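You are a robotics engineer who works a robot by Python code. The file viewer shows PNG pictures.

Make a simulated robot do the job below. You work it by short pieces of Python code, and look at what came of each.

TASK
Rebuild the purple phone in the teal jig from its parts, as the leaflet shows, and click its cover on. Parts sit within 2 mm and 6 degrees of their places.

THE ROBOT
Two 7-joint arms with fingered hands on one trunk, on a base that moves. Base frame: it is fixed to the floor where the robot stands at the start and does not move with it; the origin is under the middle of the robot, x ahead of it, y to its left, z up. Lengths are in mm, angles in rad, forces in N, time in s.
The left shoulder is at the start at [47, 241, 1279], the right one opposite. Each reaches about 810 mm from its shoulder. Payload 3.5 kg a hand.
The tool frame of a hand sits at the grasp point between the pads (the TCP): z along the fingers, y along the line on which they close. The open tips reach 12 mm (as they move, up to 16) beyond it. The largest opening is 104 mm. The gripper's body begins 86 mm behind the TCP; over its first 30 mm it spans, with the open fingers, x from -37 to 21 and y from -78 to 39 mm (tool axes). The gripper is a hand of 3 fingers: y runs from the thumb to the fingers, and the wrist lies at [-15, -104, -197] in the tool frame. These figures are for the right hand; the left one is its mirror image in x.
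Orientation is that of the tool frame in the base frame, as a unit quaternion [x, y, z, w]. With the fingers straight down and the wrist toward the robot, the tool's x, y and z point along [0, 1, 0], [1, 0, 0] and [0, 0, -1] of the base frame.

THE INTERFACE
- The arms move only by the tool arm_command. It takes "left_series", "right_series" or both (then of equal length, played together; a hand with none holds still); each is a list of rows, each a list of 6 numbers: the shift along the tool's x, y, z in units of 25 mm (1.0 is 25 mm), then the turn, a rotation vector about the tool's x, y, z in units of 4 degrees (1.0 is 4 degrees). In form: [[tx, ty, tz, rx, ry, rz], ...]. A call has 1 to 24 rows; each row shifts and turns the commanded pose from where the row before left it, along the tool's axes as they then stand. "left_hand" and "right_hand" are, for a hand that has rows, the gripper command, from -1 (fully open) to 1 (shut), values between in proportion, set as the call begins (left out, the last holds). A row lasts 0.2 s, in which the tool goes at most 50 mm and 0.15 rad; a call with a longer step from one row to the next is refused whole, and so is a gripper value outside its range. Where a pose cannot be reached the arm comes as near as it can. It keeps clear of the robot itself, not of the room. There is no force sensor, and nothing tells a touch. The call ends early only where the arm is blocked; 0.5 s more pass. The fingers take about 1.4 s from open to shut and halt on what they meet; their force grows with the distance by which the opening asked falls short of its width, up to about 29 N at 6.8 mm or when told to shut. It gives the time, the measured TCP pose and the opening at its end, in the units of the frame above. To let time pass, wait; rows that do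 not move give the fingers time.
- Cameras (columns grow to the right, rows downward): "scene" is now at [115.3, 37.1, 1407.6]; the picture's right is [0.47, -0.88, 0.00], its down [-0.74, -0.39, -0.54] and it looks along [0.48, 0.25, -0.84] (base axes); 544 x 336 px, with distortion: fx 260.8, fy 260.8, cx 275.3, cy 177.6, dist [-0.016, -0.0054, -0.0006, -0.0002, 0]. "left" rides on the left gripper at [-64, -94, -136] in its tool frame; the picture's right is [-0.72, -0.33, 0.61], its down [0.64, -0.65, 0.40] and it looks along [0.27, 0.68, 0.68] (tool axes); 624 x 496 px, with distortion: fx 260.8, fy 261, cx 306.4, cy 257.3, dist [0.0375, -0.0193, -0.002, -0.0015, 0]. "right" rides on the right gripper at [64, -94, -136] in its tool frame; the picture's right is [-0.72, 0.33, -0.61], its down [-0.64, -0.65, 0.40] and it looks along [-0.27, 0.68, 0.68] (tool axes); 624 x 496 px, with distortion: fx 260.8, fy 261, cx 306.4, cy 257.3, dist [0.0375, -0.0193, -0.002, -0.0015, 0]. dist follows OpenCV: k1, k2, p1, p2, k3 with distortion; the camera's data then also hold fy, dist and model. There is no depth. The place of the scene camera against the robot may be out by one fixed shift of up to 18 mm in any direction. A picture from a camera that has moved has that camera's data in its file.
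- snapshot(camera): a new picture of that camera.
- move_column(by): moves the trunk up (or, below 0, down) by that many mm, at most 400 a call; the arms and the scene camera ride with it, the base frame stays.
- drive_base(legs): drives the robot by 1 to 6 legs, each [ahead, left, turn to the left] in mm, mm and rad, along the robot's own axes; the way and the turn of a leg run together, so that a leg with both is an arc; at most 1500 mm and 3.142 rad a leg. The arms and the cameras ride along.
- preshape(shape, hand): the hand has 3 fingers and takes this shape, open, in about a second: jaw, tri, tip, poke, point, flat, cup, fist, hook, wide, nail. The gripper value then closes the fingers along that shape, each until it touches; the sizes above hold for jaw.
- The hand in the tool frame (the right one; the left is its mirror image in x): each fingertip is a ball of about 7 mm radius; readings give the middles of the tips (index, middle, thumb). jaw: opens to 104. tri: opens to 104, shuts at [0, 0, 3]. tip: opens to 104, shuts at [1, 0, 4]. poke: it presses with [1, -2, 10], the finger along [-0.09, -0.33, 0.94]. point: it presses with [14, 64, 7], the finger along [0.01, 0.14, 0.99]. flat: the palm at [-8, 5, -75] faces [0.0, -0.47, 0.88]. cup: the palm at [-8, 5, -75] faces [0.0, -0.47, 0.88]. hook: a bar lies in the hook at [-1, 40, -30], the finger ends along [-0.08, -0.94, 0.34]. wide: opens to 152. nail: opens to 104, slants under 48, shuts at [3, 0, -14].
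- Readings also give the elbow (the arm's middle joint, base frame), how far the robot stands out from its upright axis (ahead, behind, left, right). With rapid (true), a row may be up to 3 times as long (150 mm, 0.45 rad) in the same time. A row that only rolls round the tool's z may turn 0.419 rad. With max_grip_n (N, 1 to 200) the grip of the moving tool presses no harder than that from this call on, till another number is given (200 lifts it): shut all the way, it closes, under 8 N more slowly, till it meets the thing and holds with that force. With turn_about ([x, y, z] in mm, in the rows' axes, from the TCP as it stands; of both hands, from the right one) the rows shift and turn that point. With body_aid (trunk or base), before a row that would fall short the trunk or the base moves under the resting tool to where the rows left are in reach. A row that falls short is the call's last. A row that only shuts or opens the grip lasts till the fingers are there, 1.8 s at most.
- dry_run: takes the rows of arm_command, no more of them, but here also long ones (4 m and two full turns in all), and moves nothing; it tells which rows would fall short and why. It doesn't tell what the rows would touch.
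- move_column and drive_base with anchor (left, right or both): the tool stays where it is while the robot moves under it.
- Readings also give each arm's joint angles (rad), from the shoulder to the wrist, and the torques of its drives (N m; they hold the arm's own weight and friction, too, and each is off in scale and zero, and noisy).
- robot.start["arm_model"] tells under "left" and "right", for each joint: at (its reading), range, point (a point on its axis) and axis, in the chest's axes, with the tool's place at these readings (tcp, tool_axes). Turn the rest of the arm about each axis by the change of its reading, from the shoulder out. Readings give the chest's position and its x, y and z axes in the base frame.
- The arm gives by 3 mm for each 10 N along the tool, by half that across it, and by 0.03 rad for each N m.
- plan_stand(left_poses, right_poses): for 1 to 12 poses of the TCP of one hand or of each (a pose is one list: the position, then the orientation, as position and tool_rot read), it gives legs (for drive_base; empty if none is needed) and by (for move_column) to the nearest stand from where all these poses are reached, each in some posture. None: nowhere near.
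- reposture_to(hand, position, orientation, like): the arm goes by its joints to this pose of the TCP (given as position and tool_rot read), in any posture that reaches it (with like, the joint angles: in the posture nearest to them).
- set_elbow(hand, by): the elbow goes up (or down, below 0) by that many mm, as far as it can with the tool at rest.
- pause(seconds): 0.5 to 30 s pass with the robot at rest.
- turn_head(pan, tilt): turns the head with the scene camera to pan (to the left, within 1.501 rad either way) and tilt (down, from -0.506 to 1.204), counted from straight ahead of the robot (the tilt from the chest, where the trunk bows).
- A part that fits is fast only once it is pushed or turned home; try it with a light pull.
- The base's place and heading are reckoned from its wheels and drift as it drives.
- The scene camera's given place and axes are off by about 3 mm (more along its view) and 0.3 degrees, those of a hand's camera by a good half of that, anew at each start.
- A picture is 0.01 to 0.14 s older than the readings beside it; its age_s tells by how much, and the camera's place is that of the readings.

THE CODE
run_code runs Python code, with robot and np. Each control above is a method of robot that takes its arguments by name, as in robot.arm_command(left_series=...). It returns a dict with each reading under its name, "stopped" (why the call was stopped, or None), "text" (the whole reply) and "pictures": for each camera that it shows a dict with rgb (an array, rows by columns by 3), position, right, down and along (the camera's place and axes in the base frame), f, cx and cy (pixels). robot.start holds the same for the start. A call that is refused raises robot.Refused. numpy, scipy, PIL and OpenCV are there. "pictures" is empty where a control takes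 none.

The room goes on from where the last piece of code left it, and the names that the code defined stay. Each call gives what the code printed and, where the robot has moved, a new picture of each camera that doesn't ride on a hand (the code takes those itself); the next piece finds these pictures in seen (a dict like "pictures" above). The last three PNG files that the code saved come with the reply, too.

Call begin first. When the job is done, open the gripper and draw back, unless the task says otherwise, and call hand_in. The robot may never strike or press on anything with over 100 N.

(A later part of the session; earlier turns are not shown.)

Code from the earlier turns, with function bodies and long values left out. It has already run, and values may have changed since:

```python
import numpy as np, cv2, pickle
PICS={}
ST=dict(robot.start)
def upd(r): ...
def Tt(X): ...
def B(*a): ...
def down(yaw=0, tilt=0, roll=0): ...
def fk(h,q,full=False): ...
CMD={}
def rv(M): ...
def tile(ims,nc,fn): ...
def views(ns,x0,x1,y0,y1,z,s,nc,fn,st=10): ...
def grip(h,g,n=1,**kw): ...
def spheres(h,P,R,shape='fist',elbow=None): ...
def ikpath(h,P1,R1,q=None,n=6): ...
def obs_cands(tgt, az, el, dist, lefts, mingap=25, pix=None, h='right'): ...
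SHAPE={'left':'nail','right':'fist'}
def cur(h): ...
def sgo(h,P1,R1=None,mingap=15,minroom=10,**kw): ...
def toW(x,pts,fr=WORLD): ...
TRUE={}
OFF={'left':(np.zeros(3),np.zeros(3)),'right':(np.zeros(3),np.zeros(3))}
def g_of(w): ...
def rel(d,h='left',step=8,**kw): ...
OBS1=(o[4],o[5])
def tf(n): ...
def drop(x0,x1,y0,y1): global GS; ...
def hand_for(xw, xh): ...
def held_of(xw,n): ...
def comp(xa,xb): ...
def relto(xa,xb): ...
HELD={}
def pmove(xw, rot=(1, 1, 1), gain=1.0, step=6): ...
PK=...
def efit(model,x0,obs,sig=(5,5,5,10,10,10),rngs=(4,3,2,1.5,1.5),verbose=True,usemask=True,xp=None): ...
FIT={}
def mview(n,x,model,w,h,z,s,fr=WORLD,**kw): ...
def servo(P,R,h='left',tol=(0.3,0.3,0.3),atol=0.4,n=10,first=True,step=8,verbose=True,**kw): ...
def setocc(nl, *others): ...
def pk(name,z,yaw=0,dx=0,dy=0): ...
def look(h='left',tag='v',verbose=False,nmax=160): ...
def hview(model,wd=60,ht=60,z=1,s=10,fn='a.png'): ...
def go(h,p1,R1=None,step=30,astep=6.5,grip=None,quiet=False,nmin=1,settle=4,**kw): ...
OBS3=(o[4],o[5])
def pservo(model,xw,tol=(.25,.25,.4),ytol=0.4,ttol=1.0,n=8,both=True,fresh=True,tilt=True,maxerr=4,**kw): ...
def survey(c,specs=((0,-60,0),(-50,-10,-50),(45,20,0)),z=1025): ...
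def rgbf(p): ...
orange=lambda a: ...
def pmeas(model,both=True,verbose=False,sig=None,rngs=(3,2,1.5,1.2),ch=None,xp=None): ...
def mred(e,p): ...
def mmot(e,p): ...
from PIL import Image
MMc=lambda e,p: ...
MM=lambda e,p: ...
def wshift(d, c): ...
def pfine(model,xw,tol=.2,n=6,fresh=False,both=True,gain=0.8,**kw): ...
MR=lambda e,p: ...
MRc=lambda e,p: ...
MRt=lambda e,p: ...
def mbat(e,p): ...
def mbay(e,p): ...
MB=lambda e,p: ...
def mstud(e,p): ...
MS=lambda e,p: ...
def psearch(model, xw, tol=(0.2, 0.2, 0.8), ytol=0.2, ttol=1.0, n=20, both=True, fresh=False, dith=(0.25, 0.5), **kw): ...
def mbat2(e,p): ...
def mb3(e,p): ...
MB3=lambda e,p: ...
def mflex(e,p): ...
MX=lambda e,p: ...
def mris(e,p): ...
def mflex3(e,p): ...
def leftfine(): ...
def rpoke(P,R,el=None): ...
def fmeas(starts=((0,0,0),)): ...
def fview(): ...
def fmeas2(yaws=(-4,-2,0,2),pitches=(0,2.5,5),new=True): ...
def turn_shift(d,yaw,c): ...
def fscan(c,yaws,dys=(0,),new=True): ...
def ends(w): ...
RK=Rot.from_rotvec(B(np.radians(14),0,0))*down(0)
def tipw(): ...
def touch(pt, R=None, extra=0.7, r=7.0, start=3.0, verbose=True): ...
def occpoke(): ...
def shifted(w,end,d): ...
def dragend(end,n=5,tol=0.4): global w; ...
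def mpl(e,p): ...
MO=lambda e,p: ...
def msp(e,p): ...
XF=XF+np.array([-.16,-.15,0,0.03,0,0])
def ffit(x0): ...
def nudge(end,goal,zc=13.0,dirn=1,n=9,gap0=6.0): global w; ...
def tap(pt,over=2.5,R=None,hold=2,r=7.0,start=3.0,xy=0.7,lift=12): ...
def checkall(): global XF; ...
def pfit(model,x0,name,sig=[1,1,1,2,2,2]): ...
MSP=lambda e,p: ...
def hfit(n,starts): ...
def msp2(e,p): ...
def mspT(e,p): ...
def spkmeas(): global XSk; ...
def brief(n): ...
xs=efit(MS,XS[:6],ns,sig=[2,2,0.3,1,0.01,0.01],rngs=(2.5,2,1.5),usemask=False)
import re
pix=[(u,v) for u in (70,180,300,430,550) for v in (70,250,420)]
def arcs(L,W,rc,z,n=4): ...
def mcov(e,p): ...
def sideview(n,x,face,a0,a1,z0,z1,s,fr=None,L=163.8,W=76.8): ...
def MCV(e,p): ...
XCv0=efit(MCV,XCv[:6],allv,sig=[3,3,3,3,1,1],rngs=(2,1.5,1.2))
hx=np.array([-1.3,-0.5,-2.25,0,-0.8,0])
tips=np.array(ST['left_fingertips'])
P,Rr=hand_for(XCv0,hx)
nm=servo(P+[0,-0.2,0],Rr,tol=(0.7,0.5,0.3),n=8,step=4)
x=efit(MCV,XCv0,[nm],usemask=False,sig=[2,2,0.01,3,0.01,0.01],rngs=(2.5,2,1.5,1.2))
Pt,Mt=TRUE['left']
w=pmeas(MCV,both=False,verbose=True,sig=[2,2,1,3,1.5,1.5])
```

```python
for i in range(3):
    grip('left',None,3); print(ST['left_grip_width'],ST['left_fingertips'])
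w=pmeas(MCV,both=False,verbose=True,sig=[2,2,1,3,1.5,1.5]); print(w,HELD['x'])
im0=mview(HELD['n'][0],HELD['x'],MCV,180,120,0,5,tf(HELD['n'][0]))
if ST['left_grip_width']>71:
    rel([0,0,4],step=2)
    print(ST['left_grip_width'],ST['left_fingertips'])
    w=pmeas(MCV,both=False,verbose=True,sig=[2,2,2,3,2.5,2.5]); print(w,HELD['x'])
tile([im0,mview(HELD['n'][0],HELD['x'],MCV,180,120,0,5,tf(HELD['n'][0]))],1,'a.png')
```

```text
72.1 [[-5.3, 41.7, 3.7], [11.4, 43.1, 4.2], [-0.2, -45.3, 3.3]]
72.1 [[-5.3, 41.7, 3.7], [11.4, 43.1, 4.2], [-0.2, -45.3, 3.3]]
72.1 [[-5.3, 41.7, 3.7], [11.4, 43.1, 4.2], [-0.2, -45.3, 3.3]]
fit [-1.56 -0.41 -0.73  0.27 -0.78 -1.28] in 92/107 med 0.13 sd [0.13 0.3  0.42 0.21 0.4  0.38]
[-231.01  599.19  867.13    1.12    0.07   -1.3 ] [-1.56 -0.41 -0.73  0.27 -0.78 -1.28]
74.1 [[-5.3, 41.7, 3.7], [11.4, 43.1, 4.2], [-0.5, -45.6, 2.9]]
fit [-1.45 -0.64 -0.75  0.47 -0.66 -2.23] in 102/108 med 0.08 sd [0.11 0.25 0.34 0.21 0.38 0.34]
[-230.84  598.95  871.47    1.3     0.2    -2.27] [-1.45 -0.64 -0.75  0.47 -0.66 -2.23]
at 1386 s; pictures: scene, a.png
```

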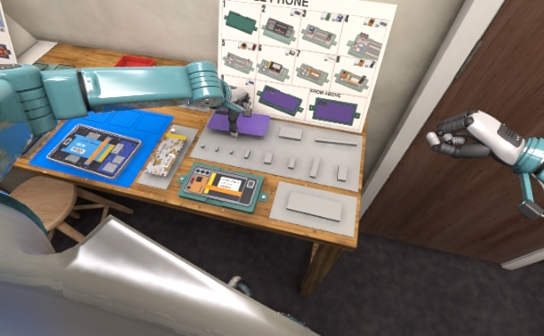

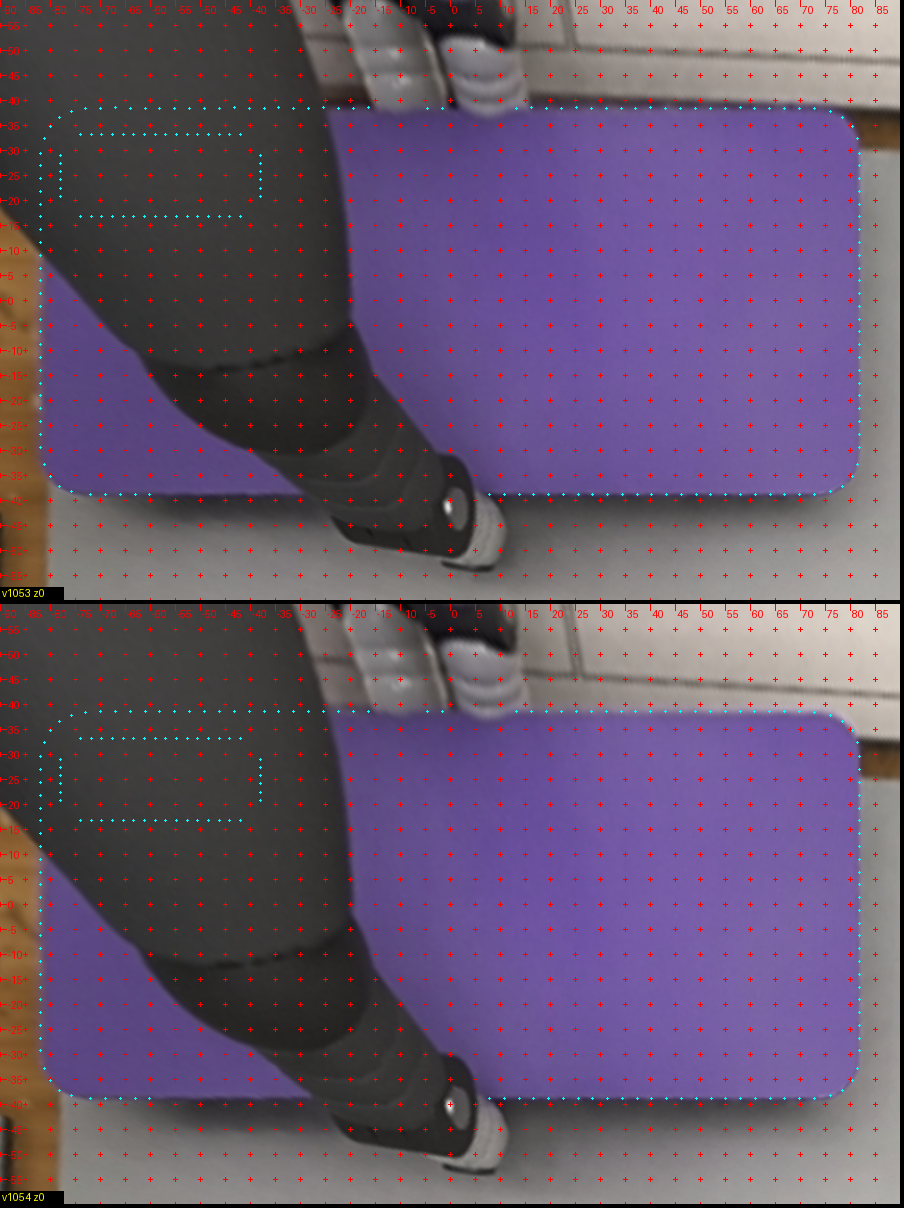

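```python
LS=[3,3,4,4,6,6]
for d in ([0,0,0],[0,0,5],[0,-3,6]):
    rel(d,step=3)
    w=pmeas(MCV,both=False,sig=LS); w=pmeas(MCV,both=False,sig=LS); print(w,HELD['x'],FIT['q'],ST['left_grip_width'],ST['left_fingertips'])
tile([mview(HELD['n'][0],HELD['x'],MCV,180,120,0,5,tf(HELD['n'][0]))],1,'a.png')
```

```text
[-230.82  598.88  871.38    1.3     0.21   -2.26] [-1.46 -0.64 -0.76  0.48 -0.64 -2.22] (np.int64(102), 108) 74.1 [[-5.3, 41.7, 3.7], [11.4, 43.1, 4.2], [-0.5, -45.6, 2.9]]
[-230.78  598.82  876.5     1.33    0.21   -2.33] [-1.47 -0.73 -0.66  0.5  -0.65 -2.3 ] (np.int64(98), 107) 74.1 [[-5.3, 41.7, 3.7], [11.4, 43.1, 4.2], [-0.5, -45.6, 2.9]]
[-231.11  595.39  882.2     1.35    0.24   -2.17] [-1.44 -0.6  -0.78  0.51 -0.61 -2.14] (np.int64(98), 107) 74.1 [[-5.3, 41.7, 3.7], [11.4, 43.1, 4.2], [-0.5, -45.6, 2.9]]
at 1390 s; pictures: scene, a.png
```

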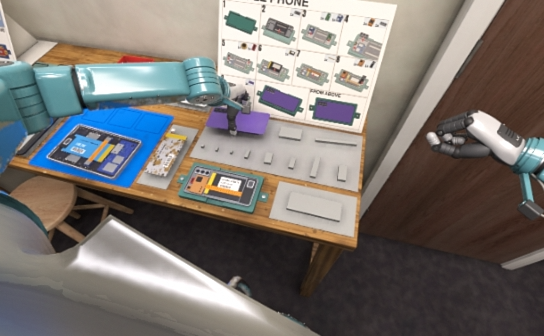

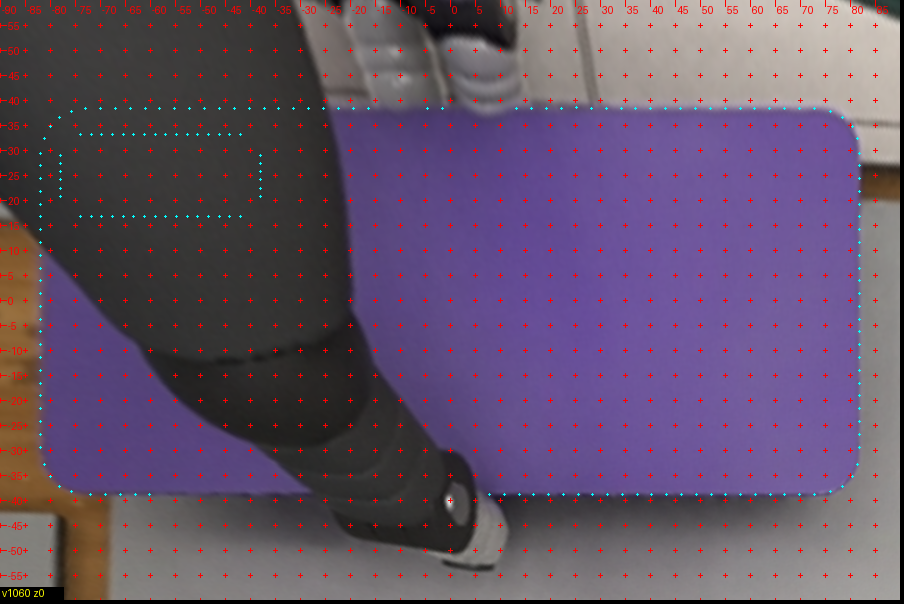

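```python
PK['cover']=(0,0)
XF=(np.array(XF)+xs)/2; XF[2]=857.92; XF[4:6]=0; print(XF)
xw=np.array([-231,585,892,1.2,0,0.]); P,Rr=hand_for(xw,HELD['x'])
go('left',P-OFF['left'][0],Rr,quiet=True,step=5,settle=0)
xw=pk('cover',9.2+25); P,Rr=hand_for(xw,HELD['x']); print(P)
go('left',P-OFF['left'][0],Rr,quiet=True,step=10)
w=pmeas(MCV,both=False,sig=LS); print(relto(pk('cover',0),w),HELD['x'],FIT['q'],ST['left_grip_width'],ST['left_fingertips'])
sgo('right',(20,520,975),OBS1[1],quiet=True); sgo('right',OBS1[0],OBS1[1],quiet=True)
w=pmeas(MCV,both=True,sig=LS,verbose=True); print(relto(pk('cover',0),w),HELD['x'],FIT['q'],PICS[HELD['n'][0]]['nreg'],PICS[HELD['n'][1]]['nreg'])
hview(MCV,190,120,0,4)
```

```text
[-208.16  398.74  857.92    0.07    0.      0.  ]
[-206.68  399.32  892.85]
[ 0.1  -0.12 34.61 -0.34 -0.93  1.49] [-1.46 -0.62 -0.26 -0.1  -1.42 -0.55] (np.int64(105), 107) 73.4 [[-6.8, 42.3, 4.1], [11.4, 43.1, 4.2], [-0.2, -44.2, 2.5]]
fit [-1.39 -0.65 -0.02  0.69 -1.31 -0.92] in 223/255 med 0.13 sd [0.09 0.06 0.09 0.06 0.15 0.06]
[ 0.2  -0.09 34.9   0.44 -0.79  1.09] [-1.39 -0.65 -0.02  0.69 -1.31 -0.92] (np.int64(223), 255) 98 50
at 1401 s; pictures: scene, a.png
```

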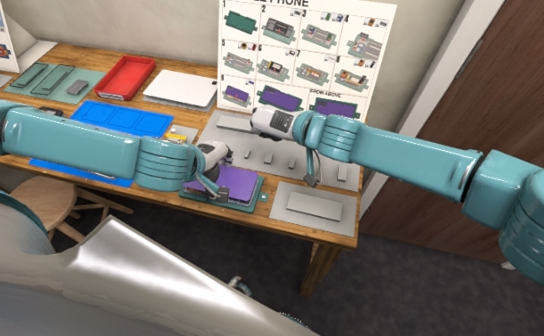

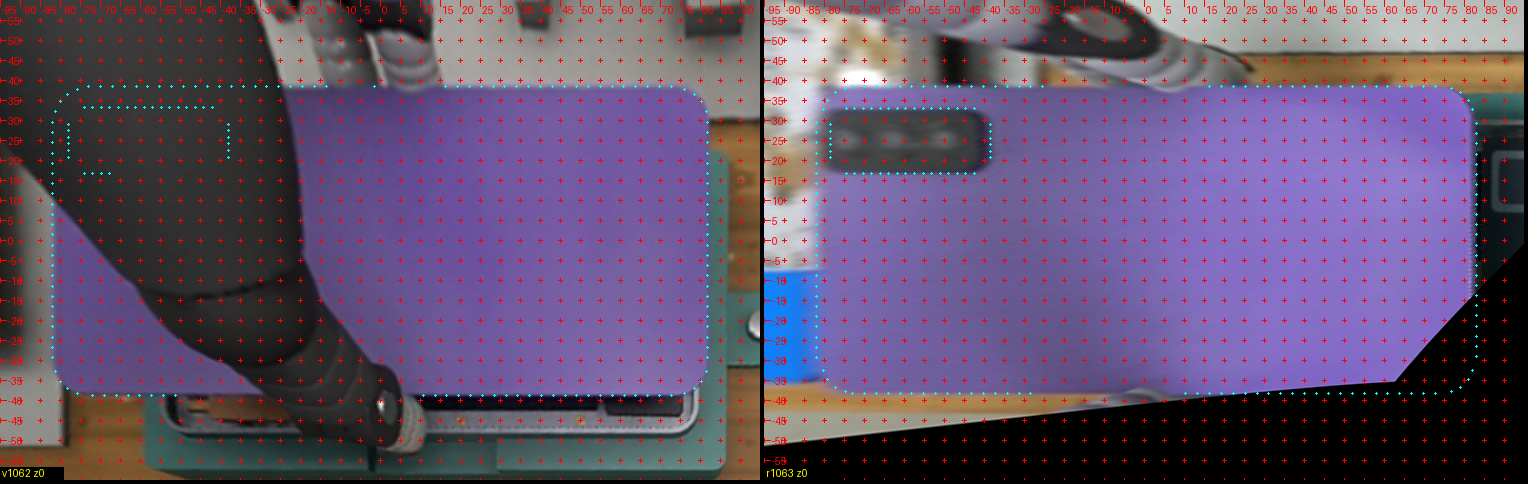

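```python
KW=dict(sig=[1.5,1.5,1.5,2,2,2],rngs=(2.5,2,1.5,1.2))
w=pservo(MCV,pk('cover',9.2+14),tol=(0.5,0.5,1.2),ytol=0.5,ttol=0.5,n=2,maxerr=15,fresh=False,**KW)
w=pservo(MCV,pk('cover',9.2+7),tol=(0.35,0.35,0.8),ytol=0.3,ttol=0.4,n=4,maxerr=9,fresh=False,**KW)
print(relto(pk('cover',0),w),HELD['ok'],ST['left_grip_width'],ST['left_fingertips'])
Pt,Mt=TRUE['left']; print(Tt(Pt+np.array(ST['left_fingertips'])@Mt.T))
hview(MCV,190,120,0,4)
```

```text
v1062 err [ 0.2  -0.09 11.7 ] rot [-0.8   1.09  0.44] held [-1.39 -0.65 -0.02  0.69 -1.31 -0.92] q 223/255 offz -2.4
v1064 err [-0.29  0.1   1.38] rot [-0.16  0.3  -0.4 ] held [-1.33 -0.66  0.06  0.64 -1.42 -0.86] q 223/258 offz -2.3
v1066 err [-0.72  0.13  0.5 ] rot [ 0.35  1.92 -0.65] held [-1.93 -0.66  0.14 -0.13 -0.9   0.75] q 132/187 offz -2.0
v1066 err [-0.72  0.13  7.5 ] rot [ 0.35  1.92 -0.65] held [-1.93 -0.66  0.14 -0.13 -0.9   0.75] q 132/187 offz -2.0
v1068 err [-0.46  0.3   1.22] rot [ 0.43  2.22 -0.96] held [-2.53 -0.33  0.48 -0.91 -0.36  2.56] q 95/156 offz -1.9
v1070 err [0.15 0.59 0.57] rot [ 0.72  3.14 -0.11] held [-2.13 -0.02  0.62 -0.56  0.25  5.4 ] q 130/186 offz -1.6
v1072 err [0.63 0.52 1.57] rot [-0.08  2.57  0.75] held [-1.46  0.04  1.45 -0.09  0.03  7.72] q 204/262 offz -1.1
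v1074 err [0.58 0.22 0.97] rot [ 0.07  0.45 -0.08] held [-1.28  0.13  1.41 -0.14  0.17  7.75] q 233/261 offz -0.3
[ 0.58  0.22 17.17 -0.08  0.07  0.45] False 70.5 [[-6.1, 43.4, 3.6], [12.2, 41.9, 3.5], [0.5, -44.2, 3.0]]
[[-199.71  442.24  870.97]
 [-217.88  440.69  868.74]
 [-206.15  354.62  870.91]]
at 1406 s; pictures: scene, a.png
```

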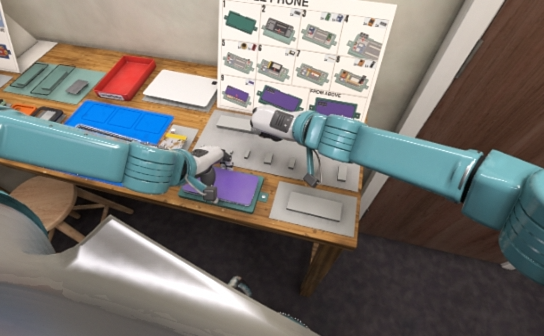

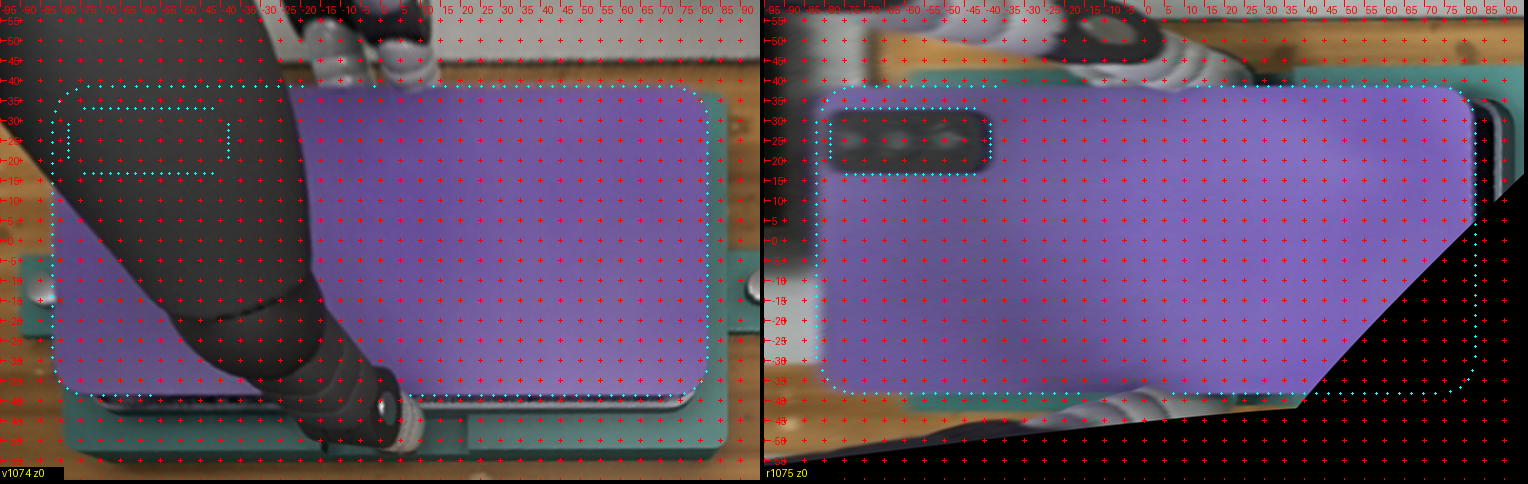

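```python
pmove(pk('cover',9.2+5.2),rot=(0,0,0),step=2)
w=pmeas(MCV,both=True,**KW)
print(relto(pk('cover',0),w),HELD['x'],FIT['q'],OFF['left'][0],ST['left_grip_width'],ST['left_fingertips'])
Pt,Mt=TRUE['left']; print(Tt(Pt+np.array(ST['left_fingertips'])@Mt.T))
hview(MCV,190,120,0,4)
```

```text
[ 0.62  0.02 15.36  0.18 -0.48 -0.55] [-1.23 -0.28  2.3   0.19 -0.3   6.75] (np.int64(138), 215) [ 1.69  0.45 -0.23] 70.9 [[-6.1, 43.4, 3.6], [12.1, 42.9, 2.7], [0.5, -44.2, 3.0]]
[[-199.59  442.44  868.25]
 [-217.75  441.91  866.83]
 [-206.08  354.83  868.23]]
at 1407 s; pictures: scene, a.png
```

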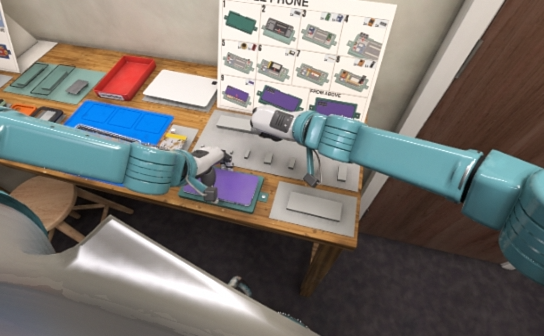

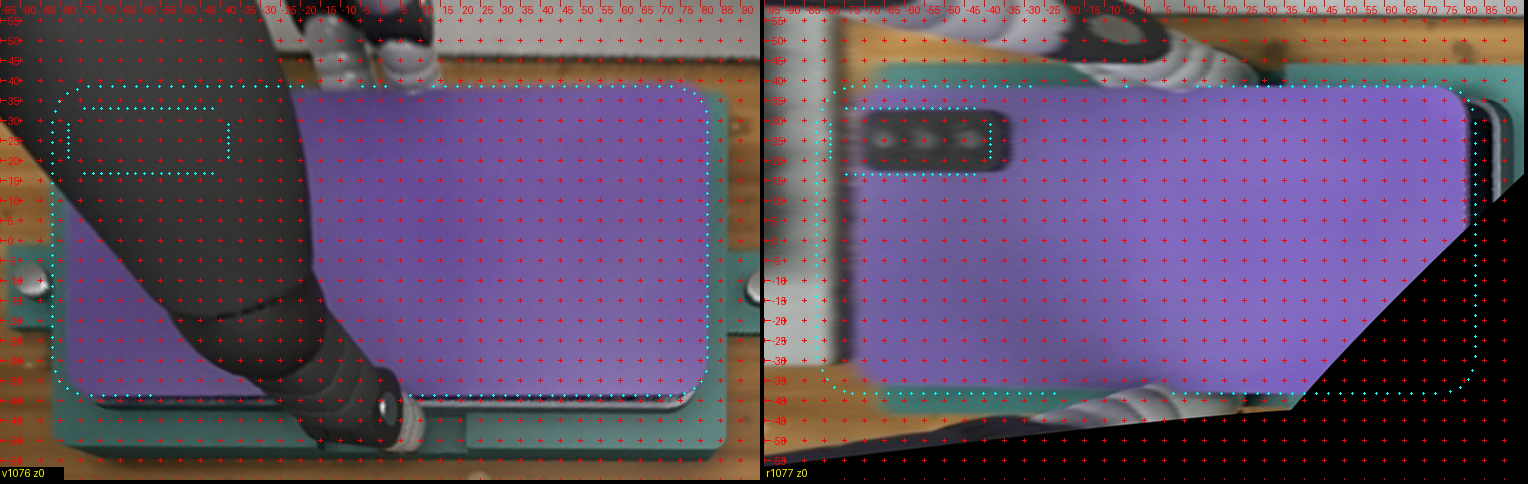

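```python
def cfit(ns,starts,sig=(2,2,2,2,3,4),show=True):
    b=None
    for s_ in starts:
        x=efit(MCV,comp(XF,s_),list(ns),sig=list(sig),rngs=(3,2,1.5,1.2),verbose=False,usemask=False); q=FIT['q']
        if b is None or q[0]>b[0][0]: b=(q,x)
    print('cover',relto(pk('cover',0),b[1]),b[0])
    if show: tile([mview(n,b[1],MCV,190,110,0,4) for n in ns],2,'a.png')
    return b[1]
x=cfit(HELD['n'],[[0.3,0,z,0,0,ry] for z in (12,13.5,15) for ry in (-1,-2.5,-4,-5.5)])
```

```text
cover [ 0.59  0.32 14.28 -0.35 -0.44 -2.3 ] (np.int64(245), 264)
at 1407 s; pictures: a.png
```

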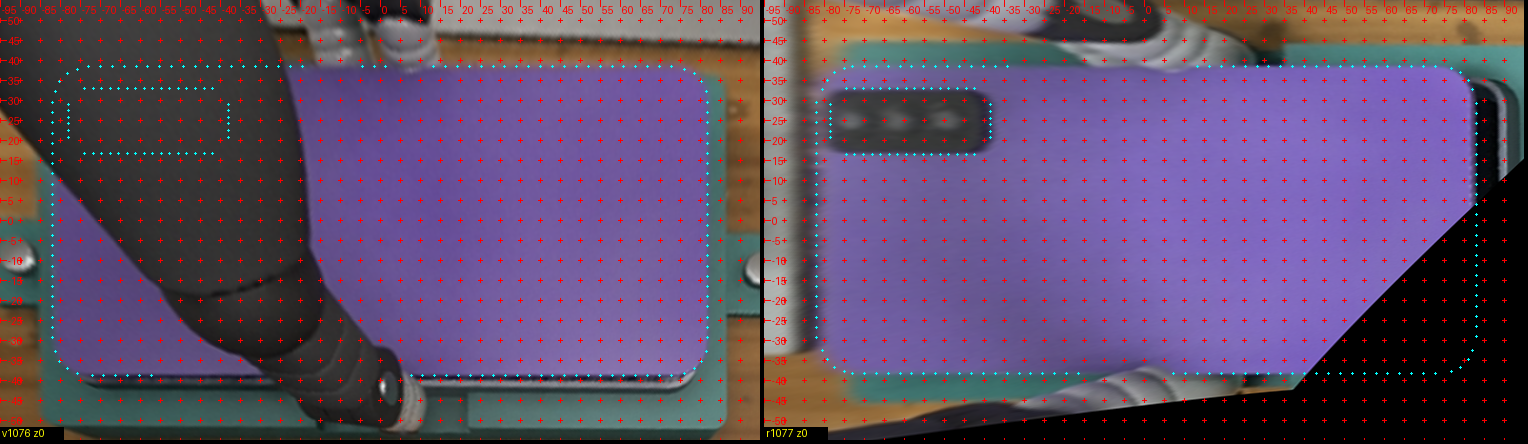

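```python
HELD['x']=held_of(x,HELD['n'][0]); HELD['w']=x
pmove(pk('cover',9.2+3.8),rot=(0,1,0.5),step=2)
def cpics():
    nl=look(nmax=100); nr=look('right',tag='r',nmax=100); setocc(nl,nr); HELD['n']=(nl,nr)
    OFF['left']=(Tt(TRUE['left'][0]-CMD['left'][0]),rv(TRUE['left'][1]@CMD['left'][1].as_matrix().T))
    Pt,Mt=TRUE['left']; print('off',OFF['left'][0],'w',ST['left_grip_width'],'tips',Tt(Pt+np.array(ST['left_fingertips'])@Mt.T).round(1).tolist())
    return nl,nr
x=cfit(cpics(),[[0,0,z,0,0,ry] for z in (11,12.5,14) for ry in (1.5,0,-1.5,-3)])
```

```text
off [1.77 0.28 0.86] w 70.6 tips [[-200.4, 442.0, 867.8], [-216.7, 441.9, 867.4], [-205.9, 355.6, 867.5]]
cover [ 0.18  0.09 14.13 -0.19 -0.34 -2.26] (np.int64(240), 262)
at 1408 s; pictures: scene, a.png
```

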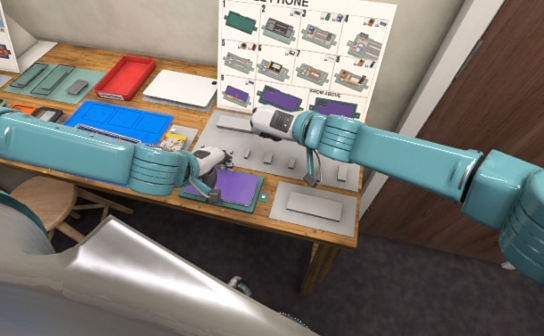

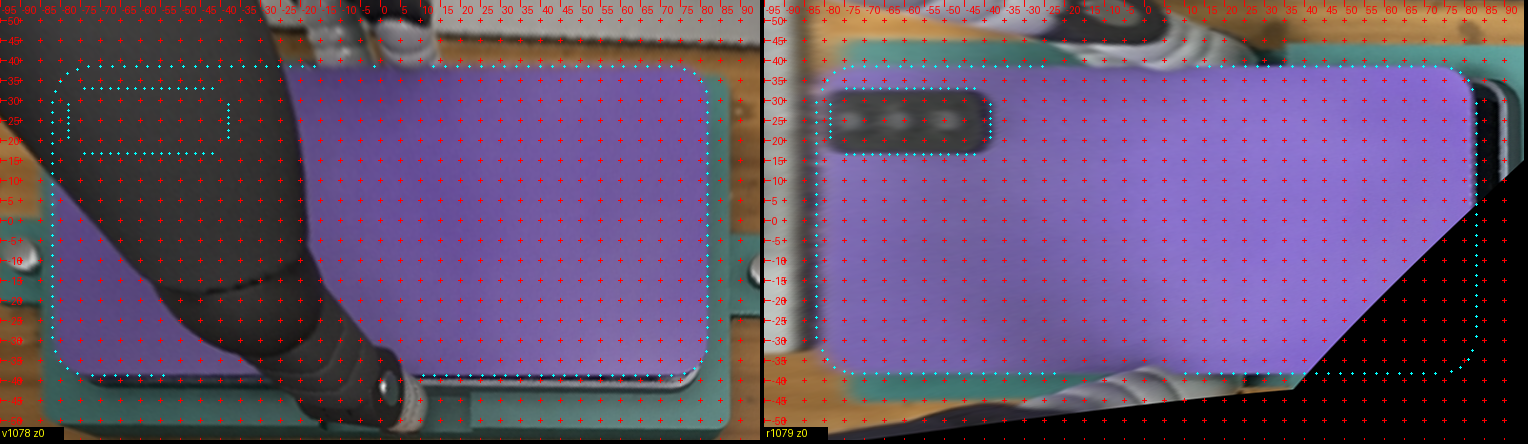

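```python
rel([0,0,1.5],step=1,settle=1)
grip('left',g_of(79),4); print(ST['left_grip_width'])
grip('left',g_of(88),4); print(ST['left_grip_width'])
x=cfit(cpics(),[[0,0,z,0,0,ry] for z in (9,10.5,12) for ry in (1,0,-1)])
```

```text
79.3
86.2
off [ 0.77  0.18 -1.31] w 86.2 tips [[-200.4, 449.5, 866.6], [-219.1, 449.8, 865.1], [-207.5, 346.1, 866.8]]
cover [-0.23 -0.24  9.53  0.09 -0.46 -0.02] (np.int64(254), 286)
at 1412 s; pictures: scene, a.png
```

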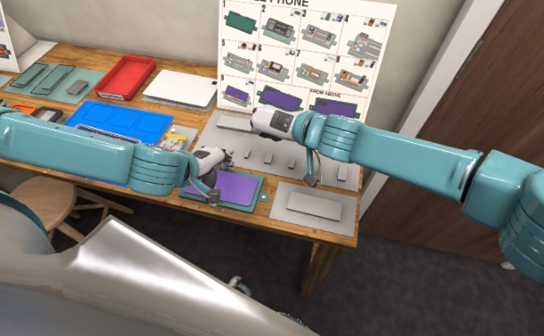

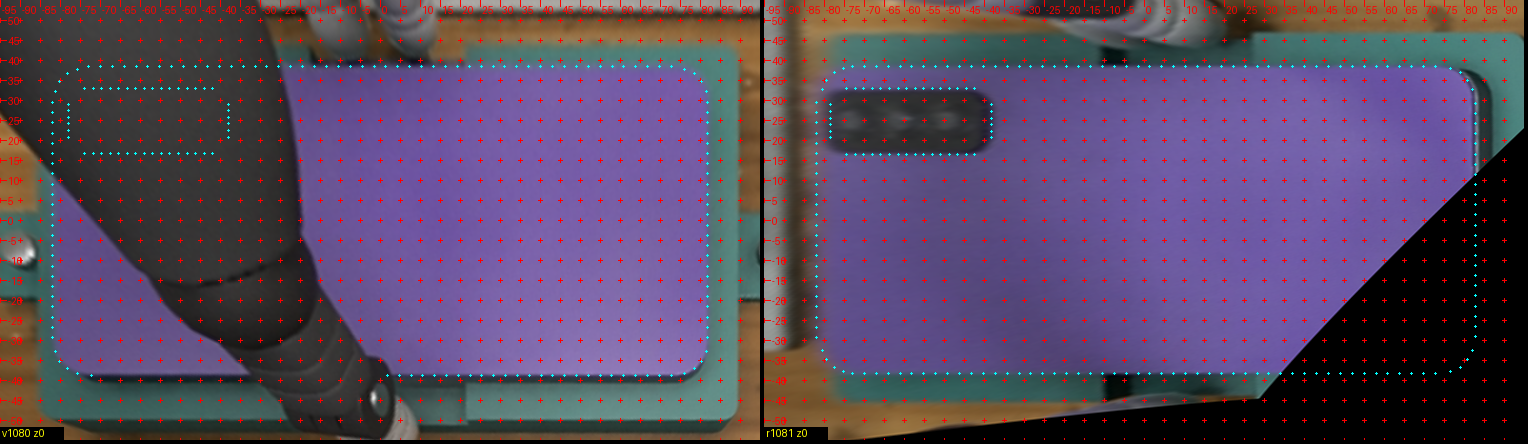

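```python
rel([0,0,30],step=6,settle=0)
go('left',(-207,400,935),down(0),quiet=True,step=15)
sgo('right',(20,520,975),OBS1[1],quiet=True)
upd(robot.preshape(shape='fist',hand='left')); SHAPE['left']='fist'
SPEC=((0,-70,0),(-50,-45,-40),(30,-60,0),(-60,-70,0))
ns0=survey((-208,399),SPEC,z=1025)
XC0=efit(MCV,x,ns0,sig=[2,2,2,2,2,2],rngs=(2,1.5,1.2)); print(relto(pk('cover',0),XC0))
tile([sideview(n,XC0,'near',-90,90,-14,6,6) for n in ns0],1,'a.png')
views(ns0[:2],-305,-111,345,453,867.3,5,1,'b.png')
```

```text
fit [-208.29  398.55  867.18    0.12    0.07   -0.02] in 722/741 med 0.13 sd [0.06 0.03 0.08 0.04 0.13 0.09]
[-0.13 -0.19  9.26  0.05  0.07 -0.02]
at 1425 s; pictures: scene, a.png, b.png
```

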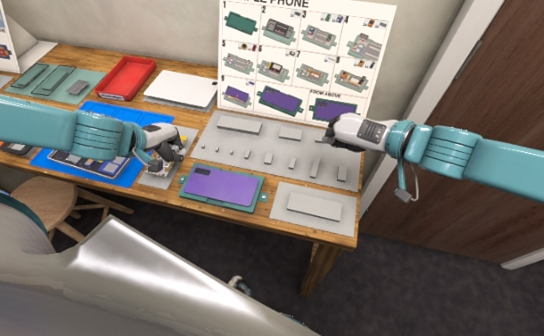

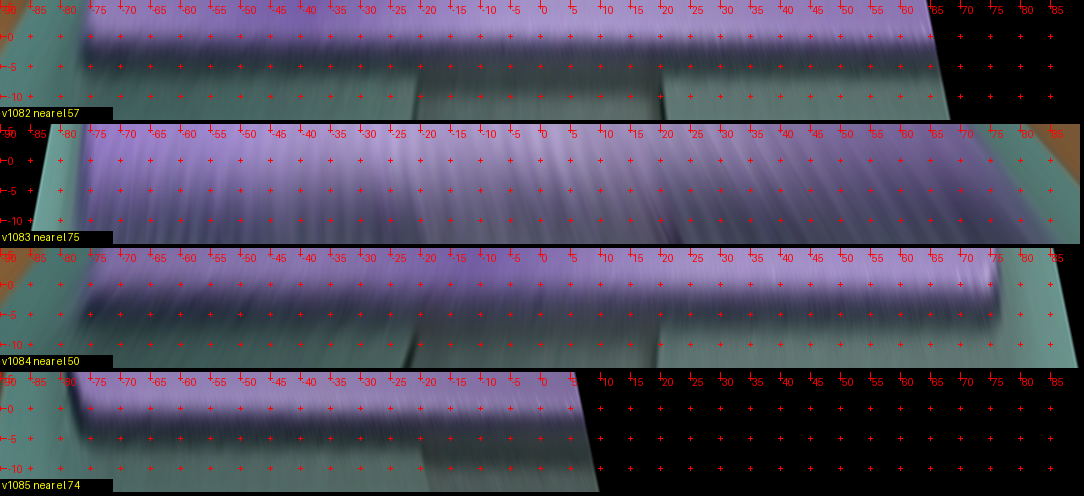

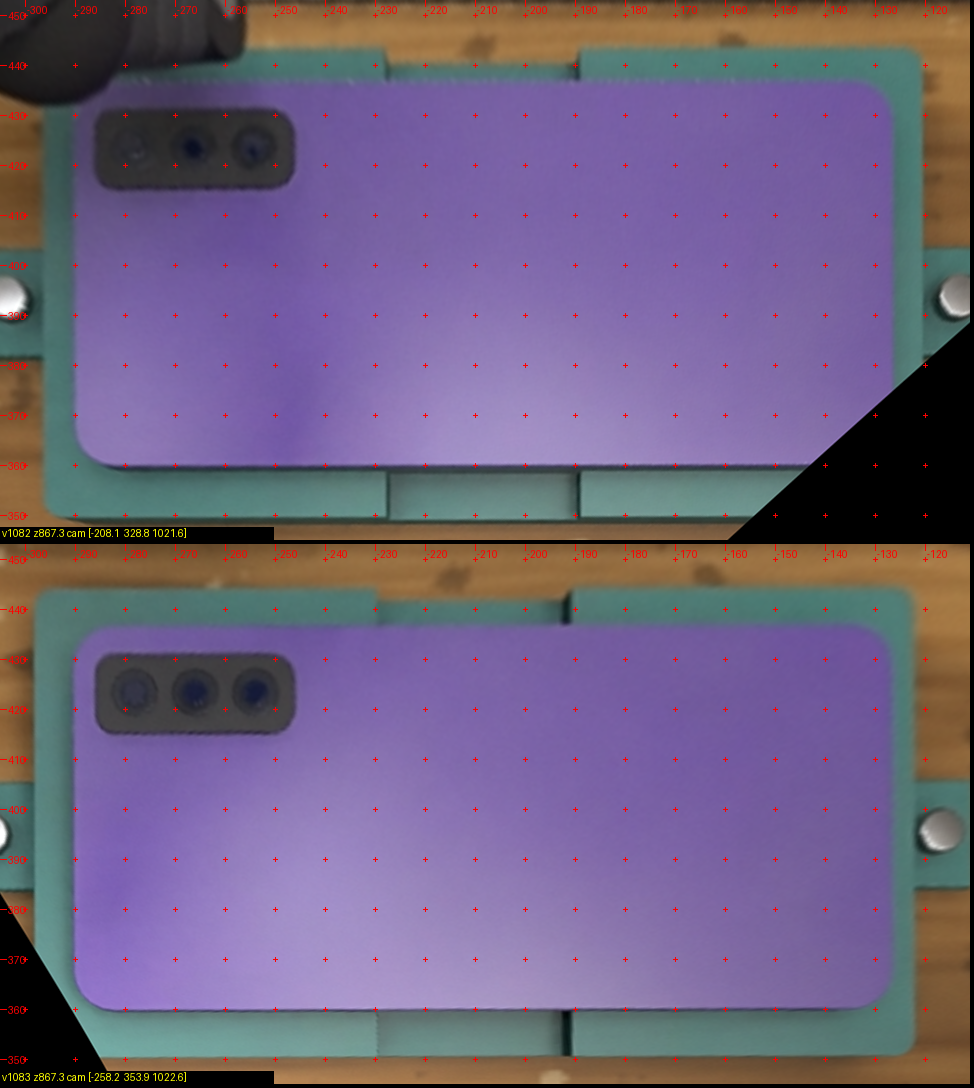

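```python
def lsp(P,Rr,shape='jaw'):
    r=ikpath('left',B(P),Rr); return spheres('left',B(P),Rr,shape,elbow=r[1] if r is not None else None)
sgo('left',(-290,420,960),down(0),quiet=True)
lefts=[cur('left')]
res={}
for az,el,dist in ((-90,3,150),(-70,3,150),(-50,3,170),(-90,8,150),(-70,8,150),(-50,8,170),(-35,8,200),(-70,14,150),(-50,14,170),(-35,14,200)):
    c=obs_cands((-170,360,865),az,el,dist,lefts,mingap=25,pix=pix); res[(az,el,dist)]=c
    print(az,el,dist,len(c),[(q[0],q[1],q[2],q[3],np.round(q[4]).tolist()) for q in c[:3]])
```

```text
-90 3 150 0 []
-70 3 150 0 []
-50 3 170 0 []
-90 8 150 0 []
-70 8 150 0 []
-50 8 170 0 []
-35 8 200 1 [(37, 118, 21, (300, 420), [-177.0, 295.0, 897.0])]
-70 14 150 0 []
-50 14 170 1 [(31, 87, 19, (300, 420), [-213.0, 328.0, 899.0])]
-35 14 200 3 [(34, 106, 34, (300, 420), [-180.0, 295.0, 895.0]), (41, 105, 24, (300, 420), [-179.0, 304.0, 910.0]), (49, 134, 16, (430, 420), [-175.0, 254.0, 850.0])]
at 1426 s; pictures: scene
```

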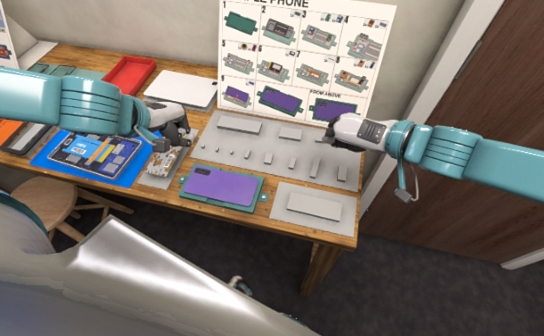

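```python
pts=[(0,0),(-65,-25),(-65,5),(-28,28),(0,28),(0,-28),(65,28),(65,-28),(70,0)]
Ls=[]
for a,b in pts:
    Pp=np.array([XF[0]+a,XF[1]+b,880]); r=ikpath('left',B(Pp),RK)
    print((a,b),None if r is None else (np.round(r[0],2) if np.ndim(r[0])==0 else 'ok'))
    Ls.append(spheres('left',B(Pp),RK,'fist',elbow=r[1] if r is not None else None))
res={}
for az,el,dist in ((-35,8,200),(-35,8,230),(-25,8,200),(-25,5,230),(-35,12,200),(-25,12,200),(-45,8,230),(-45,5,260)):
    c=obs_cands((-170,360,865),az,el,dist,Ls,mingap=20,pix=[(u,v) for u in (200,300,380,460) for v in (380,430)]); res[(az,el,dist)]=c
    print(az,el,dist,len(c),[(q[0],q[1],q[2],q[3],np.round(q[4]).tolist()) for q in c[:3]])
```

```text
(0, 0) None
(-65, -25) None
(-65, 5) ok
(-28, 28) ok
(0, 28) ok
(0, -28) None
(65, 28) None
(65, -28) None
(70, 0) None
-35 8 200 0 []
-35 8 230 0 []
-25 8 200 0 []
-25 5 230 0 []
-35 12 200 0 []
-25 12 200 0 []
-45 8 230 0 []
-45 5 260 3 [(36, 28, 49, (460, 380), [-140.0, 222.0, 812.0]), (39, 23, 49, (460, 430), [-150.0, 208.0, 827.0]), (45, 28, 31, (460, 380), [-151.0, 214.0, 834.0])]
at 1426 s; pictures: none, as the robot has not moved
```

```python
sgo('left',(-208,430,925),down(0),quiet=True)
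upd(robot.preshape(shape='poke',hand='left')); SHAPE['left']='poke'
grip('left',-1,1,max_grip_n=4)
sgo('left',(-208,415,900),RK,quiet=True)
sgo('right',OBS1[0],OBS1[1],quiet=True)
ZC=867.1
def cpt(a,b): return toW(XC0,np.array([[a,b,0.]]),(np.zeros(3),np.eye(3)))[0]*[1,1,0]+[0,0,ZC]
print(cpt(0,0))
n=tap(cpt(0,0),over=5.5,hold=4)
def cchk():
    nl=look(nmax=100); nr=look('right',tag='r',nmax=100); HELD['n']=(nl,nr); occpoke()
    x=efit(MCV,XC0,[nl,nr],sig=[2,2,2,2,2,2],rngs=(2,1.5,1.2),usemask=False,verbose=False); print('cover',relto(pk('cover',0),x),FIT['q']); return x
x=cchk()
tile([mview(m_,x,MCV,190,110,0,4) for m_ in HELD['n']],2,'a.png')
```

```text
[-208.29  398.55  867.1 ]
tap: tip [0.46 1.23 0.68] cmd depth 5.5 finger [-2.6, 0.8, 2.5] [0.77, 5.1, 0.9, 1.64]
cover [ 0.07 -0.4   9.52  0.1   0.95  0.18] (np.int64(245), 282)
at 1439 s; pictures: scene, a.png
```

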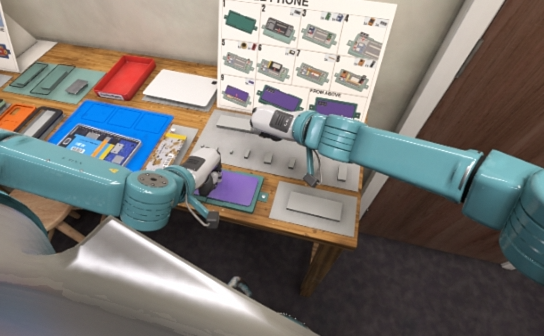

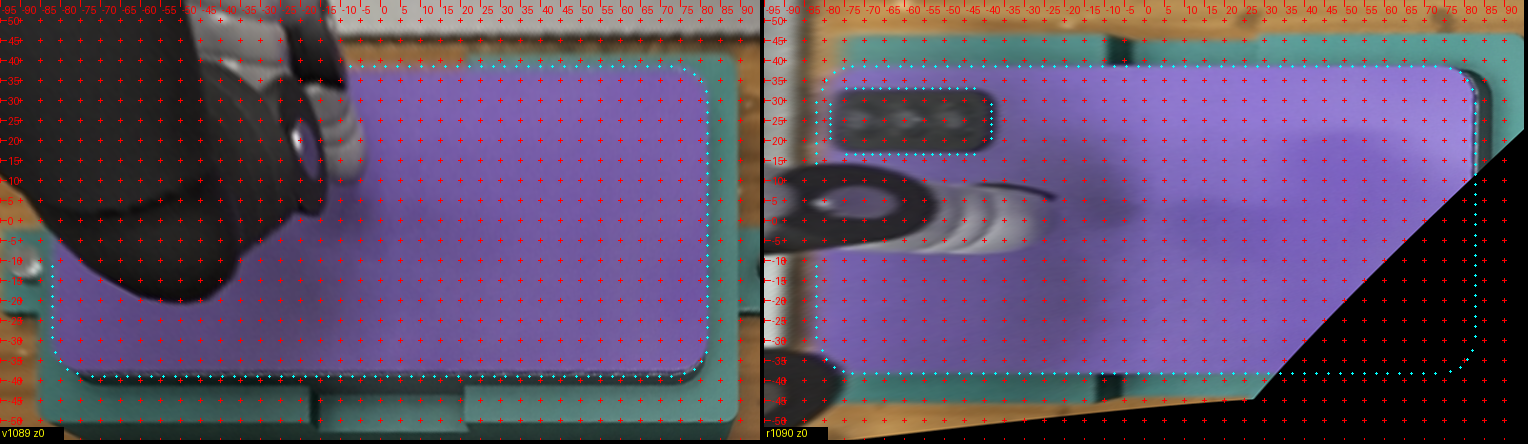

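```python
print('free',ST['left_joint torques'])
sgo('right',(20,520,975),OBS1[1],quiet=True)
for a,b in ((-30,28),(-70,8),(-68,-26),(0,-28),(68,-26),(68,26),(15,28)):
    tgt=cpt(a,b); off=Tt(RK.apply(np.array(ST['left_fingertips'][0])))
    try:
        sgo('left',tgt+[0,0,20]-off-OFF['left'][0],RK,quiet=True,settle=1,step=15,minroom=-20)
    except RuntimeError as e:
        print((a,b),'skip',str(e)[:200]); continue
    f0=np.array(ST['left_joint torques'][:4])
    print((a,b),'free',f0); n=tap(tgt,over=5.5,hold=4)
```

```text
free [4.86, 5.98, 4.29, 3.41, -0.59, -0.13, -0.09]
(-30, 28) free [4.99 7.5  4.8  3.17]
tap: tip [-0.11  0.44  0.57] cmd depth 5.5 finger [-1.2, -0.1, 2.5] [1.66, 5.64, 1.68, 1.62]
(-70, 8) free [3.54 8.22 4.22 3.09]
tap: tip [0.28 0.2  0.04] cmd depth 5.5 finger [-1.4, -0.8, 2.8] [1.59, 7.32, 2.18, 1.38]
(-68, -26) free [2.83 7.76 3.54 3.36]
tap: tip [-0.49  0.81  0.16] cmd depth 5.5 finger [-1.9, 1.3, 3.2] [0.52, 6.1, 1.26, 1.46]
(0, -28) free [3.92 6.6  3.95 3.73]
tap: tip [-0.05 -0.08 -0.12] cmd depth 5.5 finger [-2.3, -0.5, 3.1] [1.34, 6.16, 1.48, 1.45]
(68, -26) free [4.97 4.09 4.01 4.76]
tap: tip [-0.46 -0.52  0.17] cmd depth 5.5 finger [-2.1, -0.3, 2.8] [2.49, 3.96, 1.59, 1.62]
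(68, 26) free [6.06 4.16 4.8  4.14]
tap: tip [-0.31 -0.69 -0.33] cmd depth 5.5 finger [-1.9, -0.6, 3.2] [2.96, 4.58, 2.01, 1.56]
(15, 28) free [5.93 5.62 4.81 3.48]
tap: tip [-0.94  0.09 -0.62] cmd depth 5.5 finger [-1.8, -0.1, 3.7] [2.75, 5.32, 2.06, 0.68]
at 1494 s; pictures: scene
```

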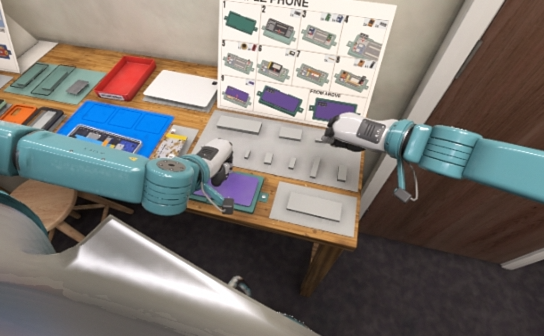

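```python
brief('fk'); brief('chest')
print([k for k in ST if k.startswith('left')])
go('left',(-200,430,925),RK,quiet=True,settle=0)
sgo('left',(-208,430,930),down(0),quiet=True)
upd(robot.preshape(shape='fist',hand='left')); SHAPE['left']='fist'
ns1=survey((-208,399),SPEC,z=1025)
XC1_=efit(MCV,XC0,ns1,sig=[2,2,2,2,2,2],rngs=(2,1.5,1.2)); print(relto(pk('cover',0),XC0),relto(pk('cover',0),XC1_))
tile([sideview(n,XC0,'near',-90,90,-14,6,6) for n in (ns0[0],ns1[0],ns0[2],ns1[2])],1,'a.png')
```

```text
def fk (h, q, full=False)
   AM h [] =>m np .eye|self 3 call1 =>R np .zeros|self 3 call1 =>t b_list0 =>pts b_list0 =>axs
   range 7 call1 get_iter for_iter =>i
   np .array|self m 'axis' [] i [] float call2 =>a, a np .linalg .norm|self a call1 /= =>a np .array|self m 'point' [] i [] float call2 =>p
   pts .append|self R, p @ t + call1 axs .append|self R, a @ call1
   Rot .from_rotvec|self a, q i [] m 'at' [] i [] - * call1 .as_matrix|self call0 =>Ri
   t, R p, Ri p @ - @ + =>t, R Ri @ =>R jump_backward
   end_for
   R np .array|self m 'tcp' [] call1 @ t + =>P, R np .array|self m 'tool_axes' [] call1 .T @ =>M
   full to_bool j_if_false P, M np .array|self pts call1 np .array|self axs call1 b_tuple4 ret P, M b_tuple2 ret
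def chest ()
   np .array|self ST 'chest position' [] float call2 np .array|self ST 'chest axes' [] float call2 .T b_tuple2 ret
['left_position', 'left_tool_rot', 'left_grip_width', 'left_shape', 'left_fingertips', 'left_joint angles', 'left_joint torques', 'left_elbow', "left joints allow a turn about the tool's z of", 'left hand out of reach, approached as far as the arm can']
fit [-208.22  399.19  867.29    0.13    0.06   -0.06] in 708/743 med 0.14 sd [0.06 0.03 0.08 0.04 0.13 0.09]
[-0.13 -0.19  9.26  0.05  0.07 -0.02] [-0.06  0.45  9.37  0.06  0.06 -0.06]
at 1503 s; pictures: scene, a.png
```

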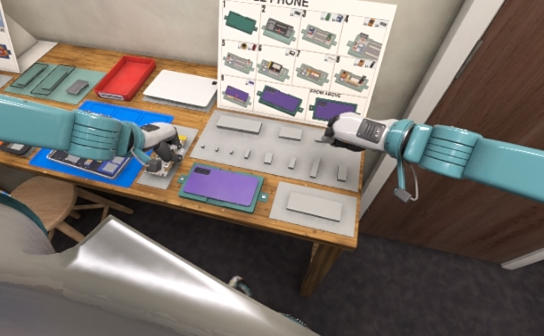

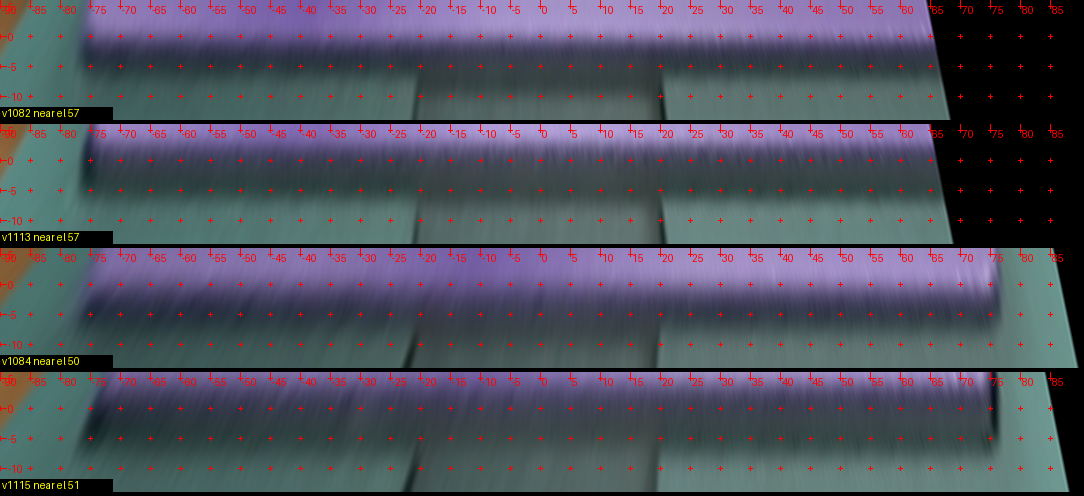

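```python
def force(st1,st0):
    q=np.array(st1['left_joint angles']); P_,M_,pts_,axs_=fk('left',q,full=True)
    Cp=np.array(st1['chest position'],float); Cm=np.array(st1['chest axes'],float).T
    J=np.cross(axs_,P_-pts_)@Cm.T
    dt=np.array(st1['left_joint torques'])-np.array(st0['left_joint torques'])
    return Tt(-np.linalg.lstsq(J,dt,rcond=None)[0])
vs=[n for n in PICS if re.fullmatch(r'v\d+',n) and 1086<=int(n[1:])<=1112]
for a,b in zip(vs[:-1],vs[1:]):
    F_=force(PICS[b]['st'],PICS[a]['st'])
    if F_[2]>4: print(b,F_.round(1))
XC0=XC1_.copy()
sgo('left',(-208,400,930),down(0),quiet=True)
upd(robot.preshape(shape='jaw',hand='left')); SHAPE['left']='jaw'
grip('left',g_of(82),3,max_grip_n=10)
sgo('right',(20,520,970),OBS3[1],quiet=True); sgo('right',OBS3[0],OBS3[1],quiet=True)
xc=XC0.copy(); xc[2]=867.15; xc[4:6]=0
hxp=np.array([-1.3,-0.5,-3.35-1.6,0,-0.8,0])
P,Rr=hand_for(xc,hxp)
servo(P+[0,0,10],Rr,tol=(0.8,0.6,0.9),n=3)
servo(P,Rr,tol=(0.8,0.35,0.3),n=8,step=4)
def cchk2():
    ns_=cpics()
    b=None
    for dz in (0,1.5,3):
        x=efit(MCV,xc+[0,0,dz,0,0,0],list(ns_),sig=[2,2,2,2,2,2],rngs=(2.5,2,1.5,1.2),usemask=False,verbose=False)
        if b is None or FIT['q'][0]>b[0][0]: b=(FIT['q'],x)
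    print('cover',relto(pk('cover',0),b[1]),b[0]); return b[1],ns_
x,nA=cchk2()
tile([sideview(nA[1],xc,'right',-45,45,-14,8,10),sideview(nA[0],xc,'near',0,90,-14,8,10)],1,'a.png')
```

```text
v1117 it 0 err [-0.44 -0.03  0.15] [0.08 0.26 0.12] n 103
v1126 it 8 err [ 0.8   0.65 -0.1 ] [ 0.2  -0.24  0.11] n 109
off [1.11 0.18 0.39] w 81.2 tips [[-200.9, 448.3, 868.9], [-217.2, 448.8, 868.8], [-205.2, 351.4, 868.8]]
cover [ 0.04  0.41  9.68  0.17 -0.52 -0.01] (np.int64(283), 317)
at 1523 s; pictures: scene, a.png
```

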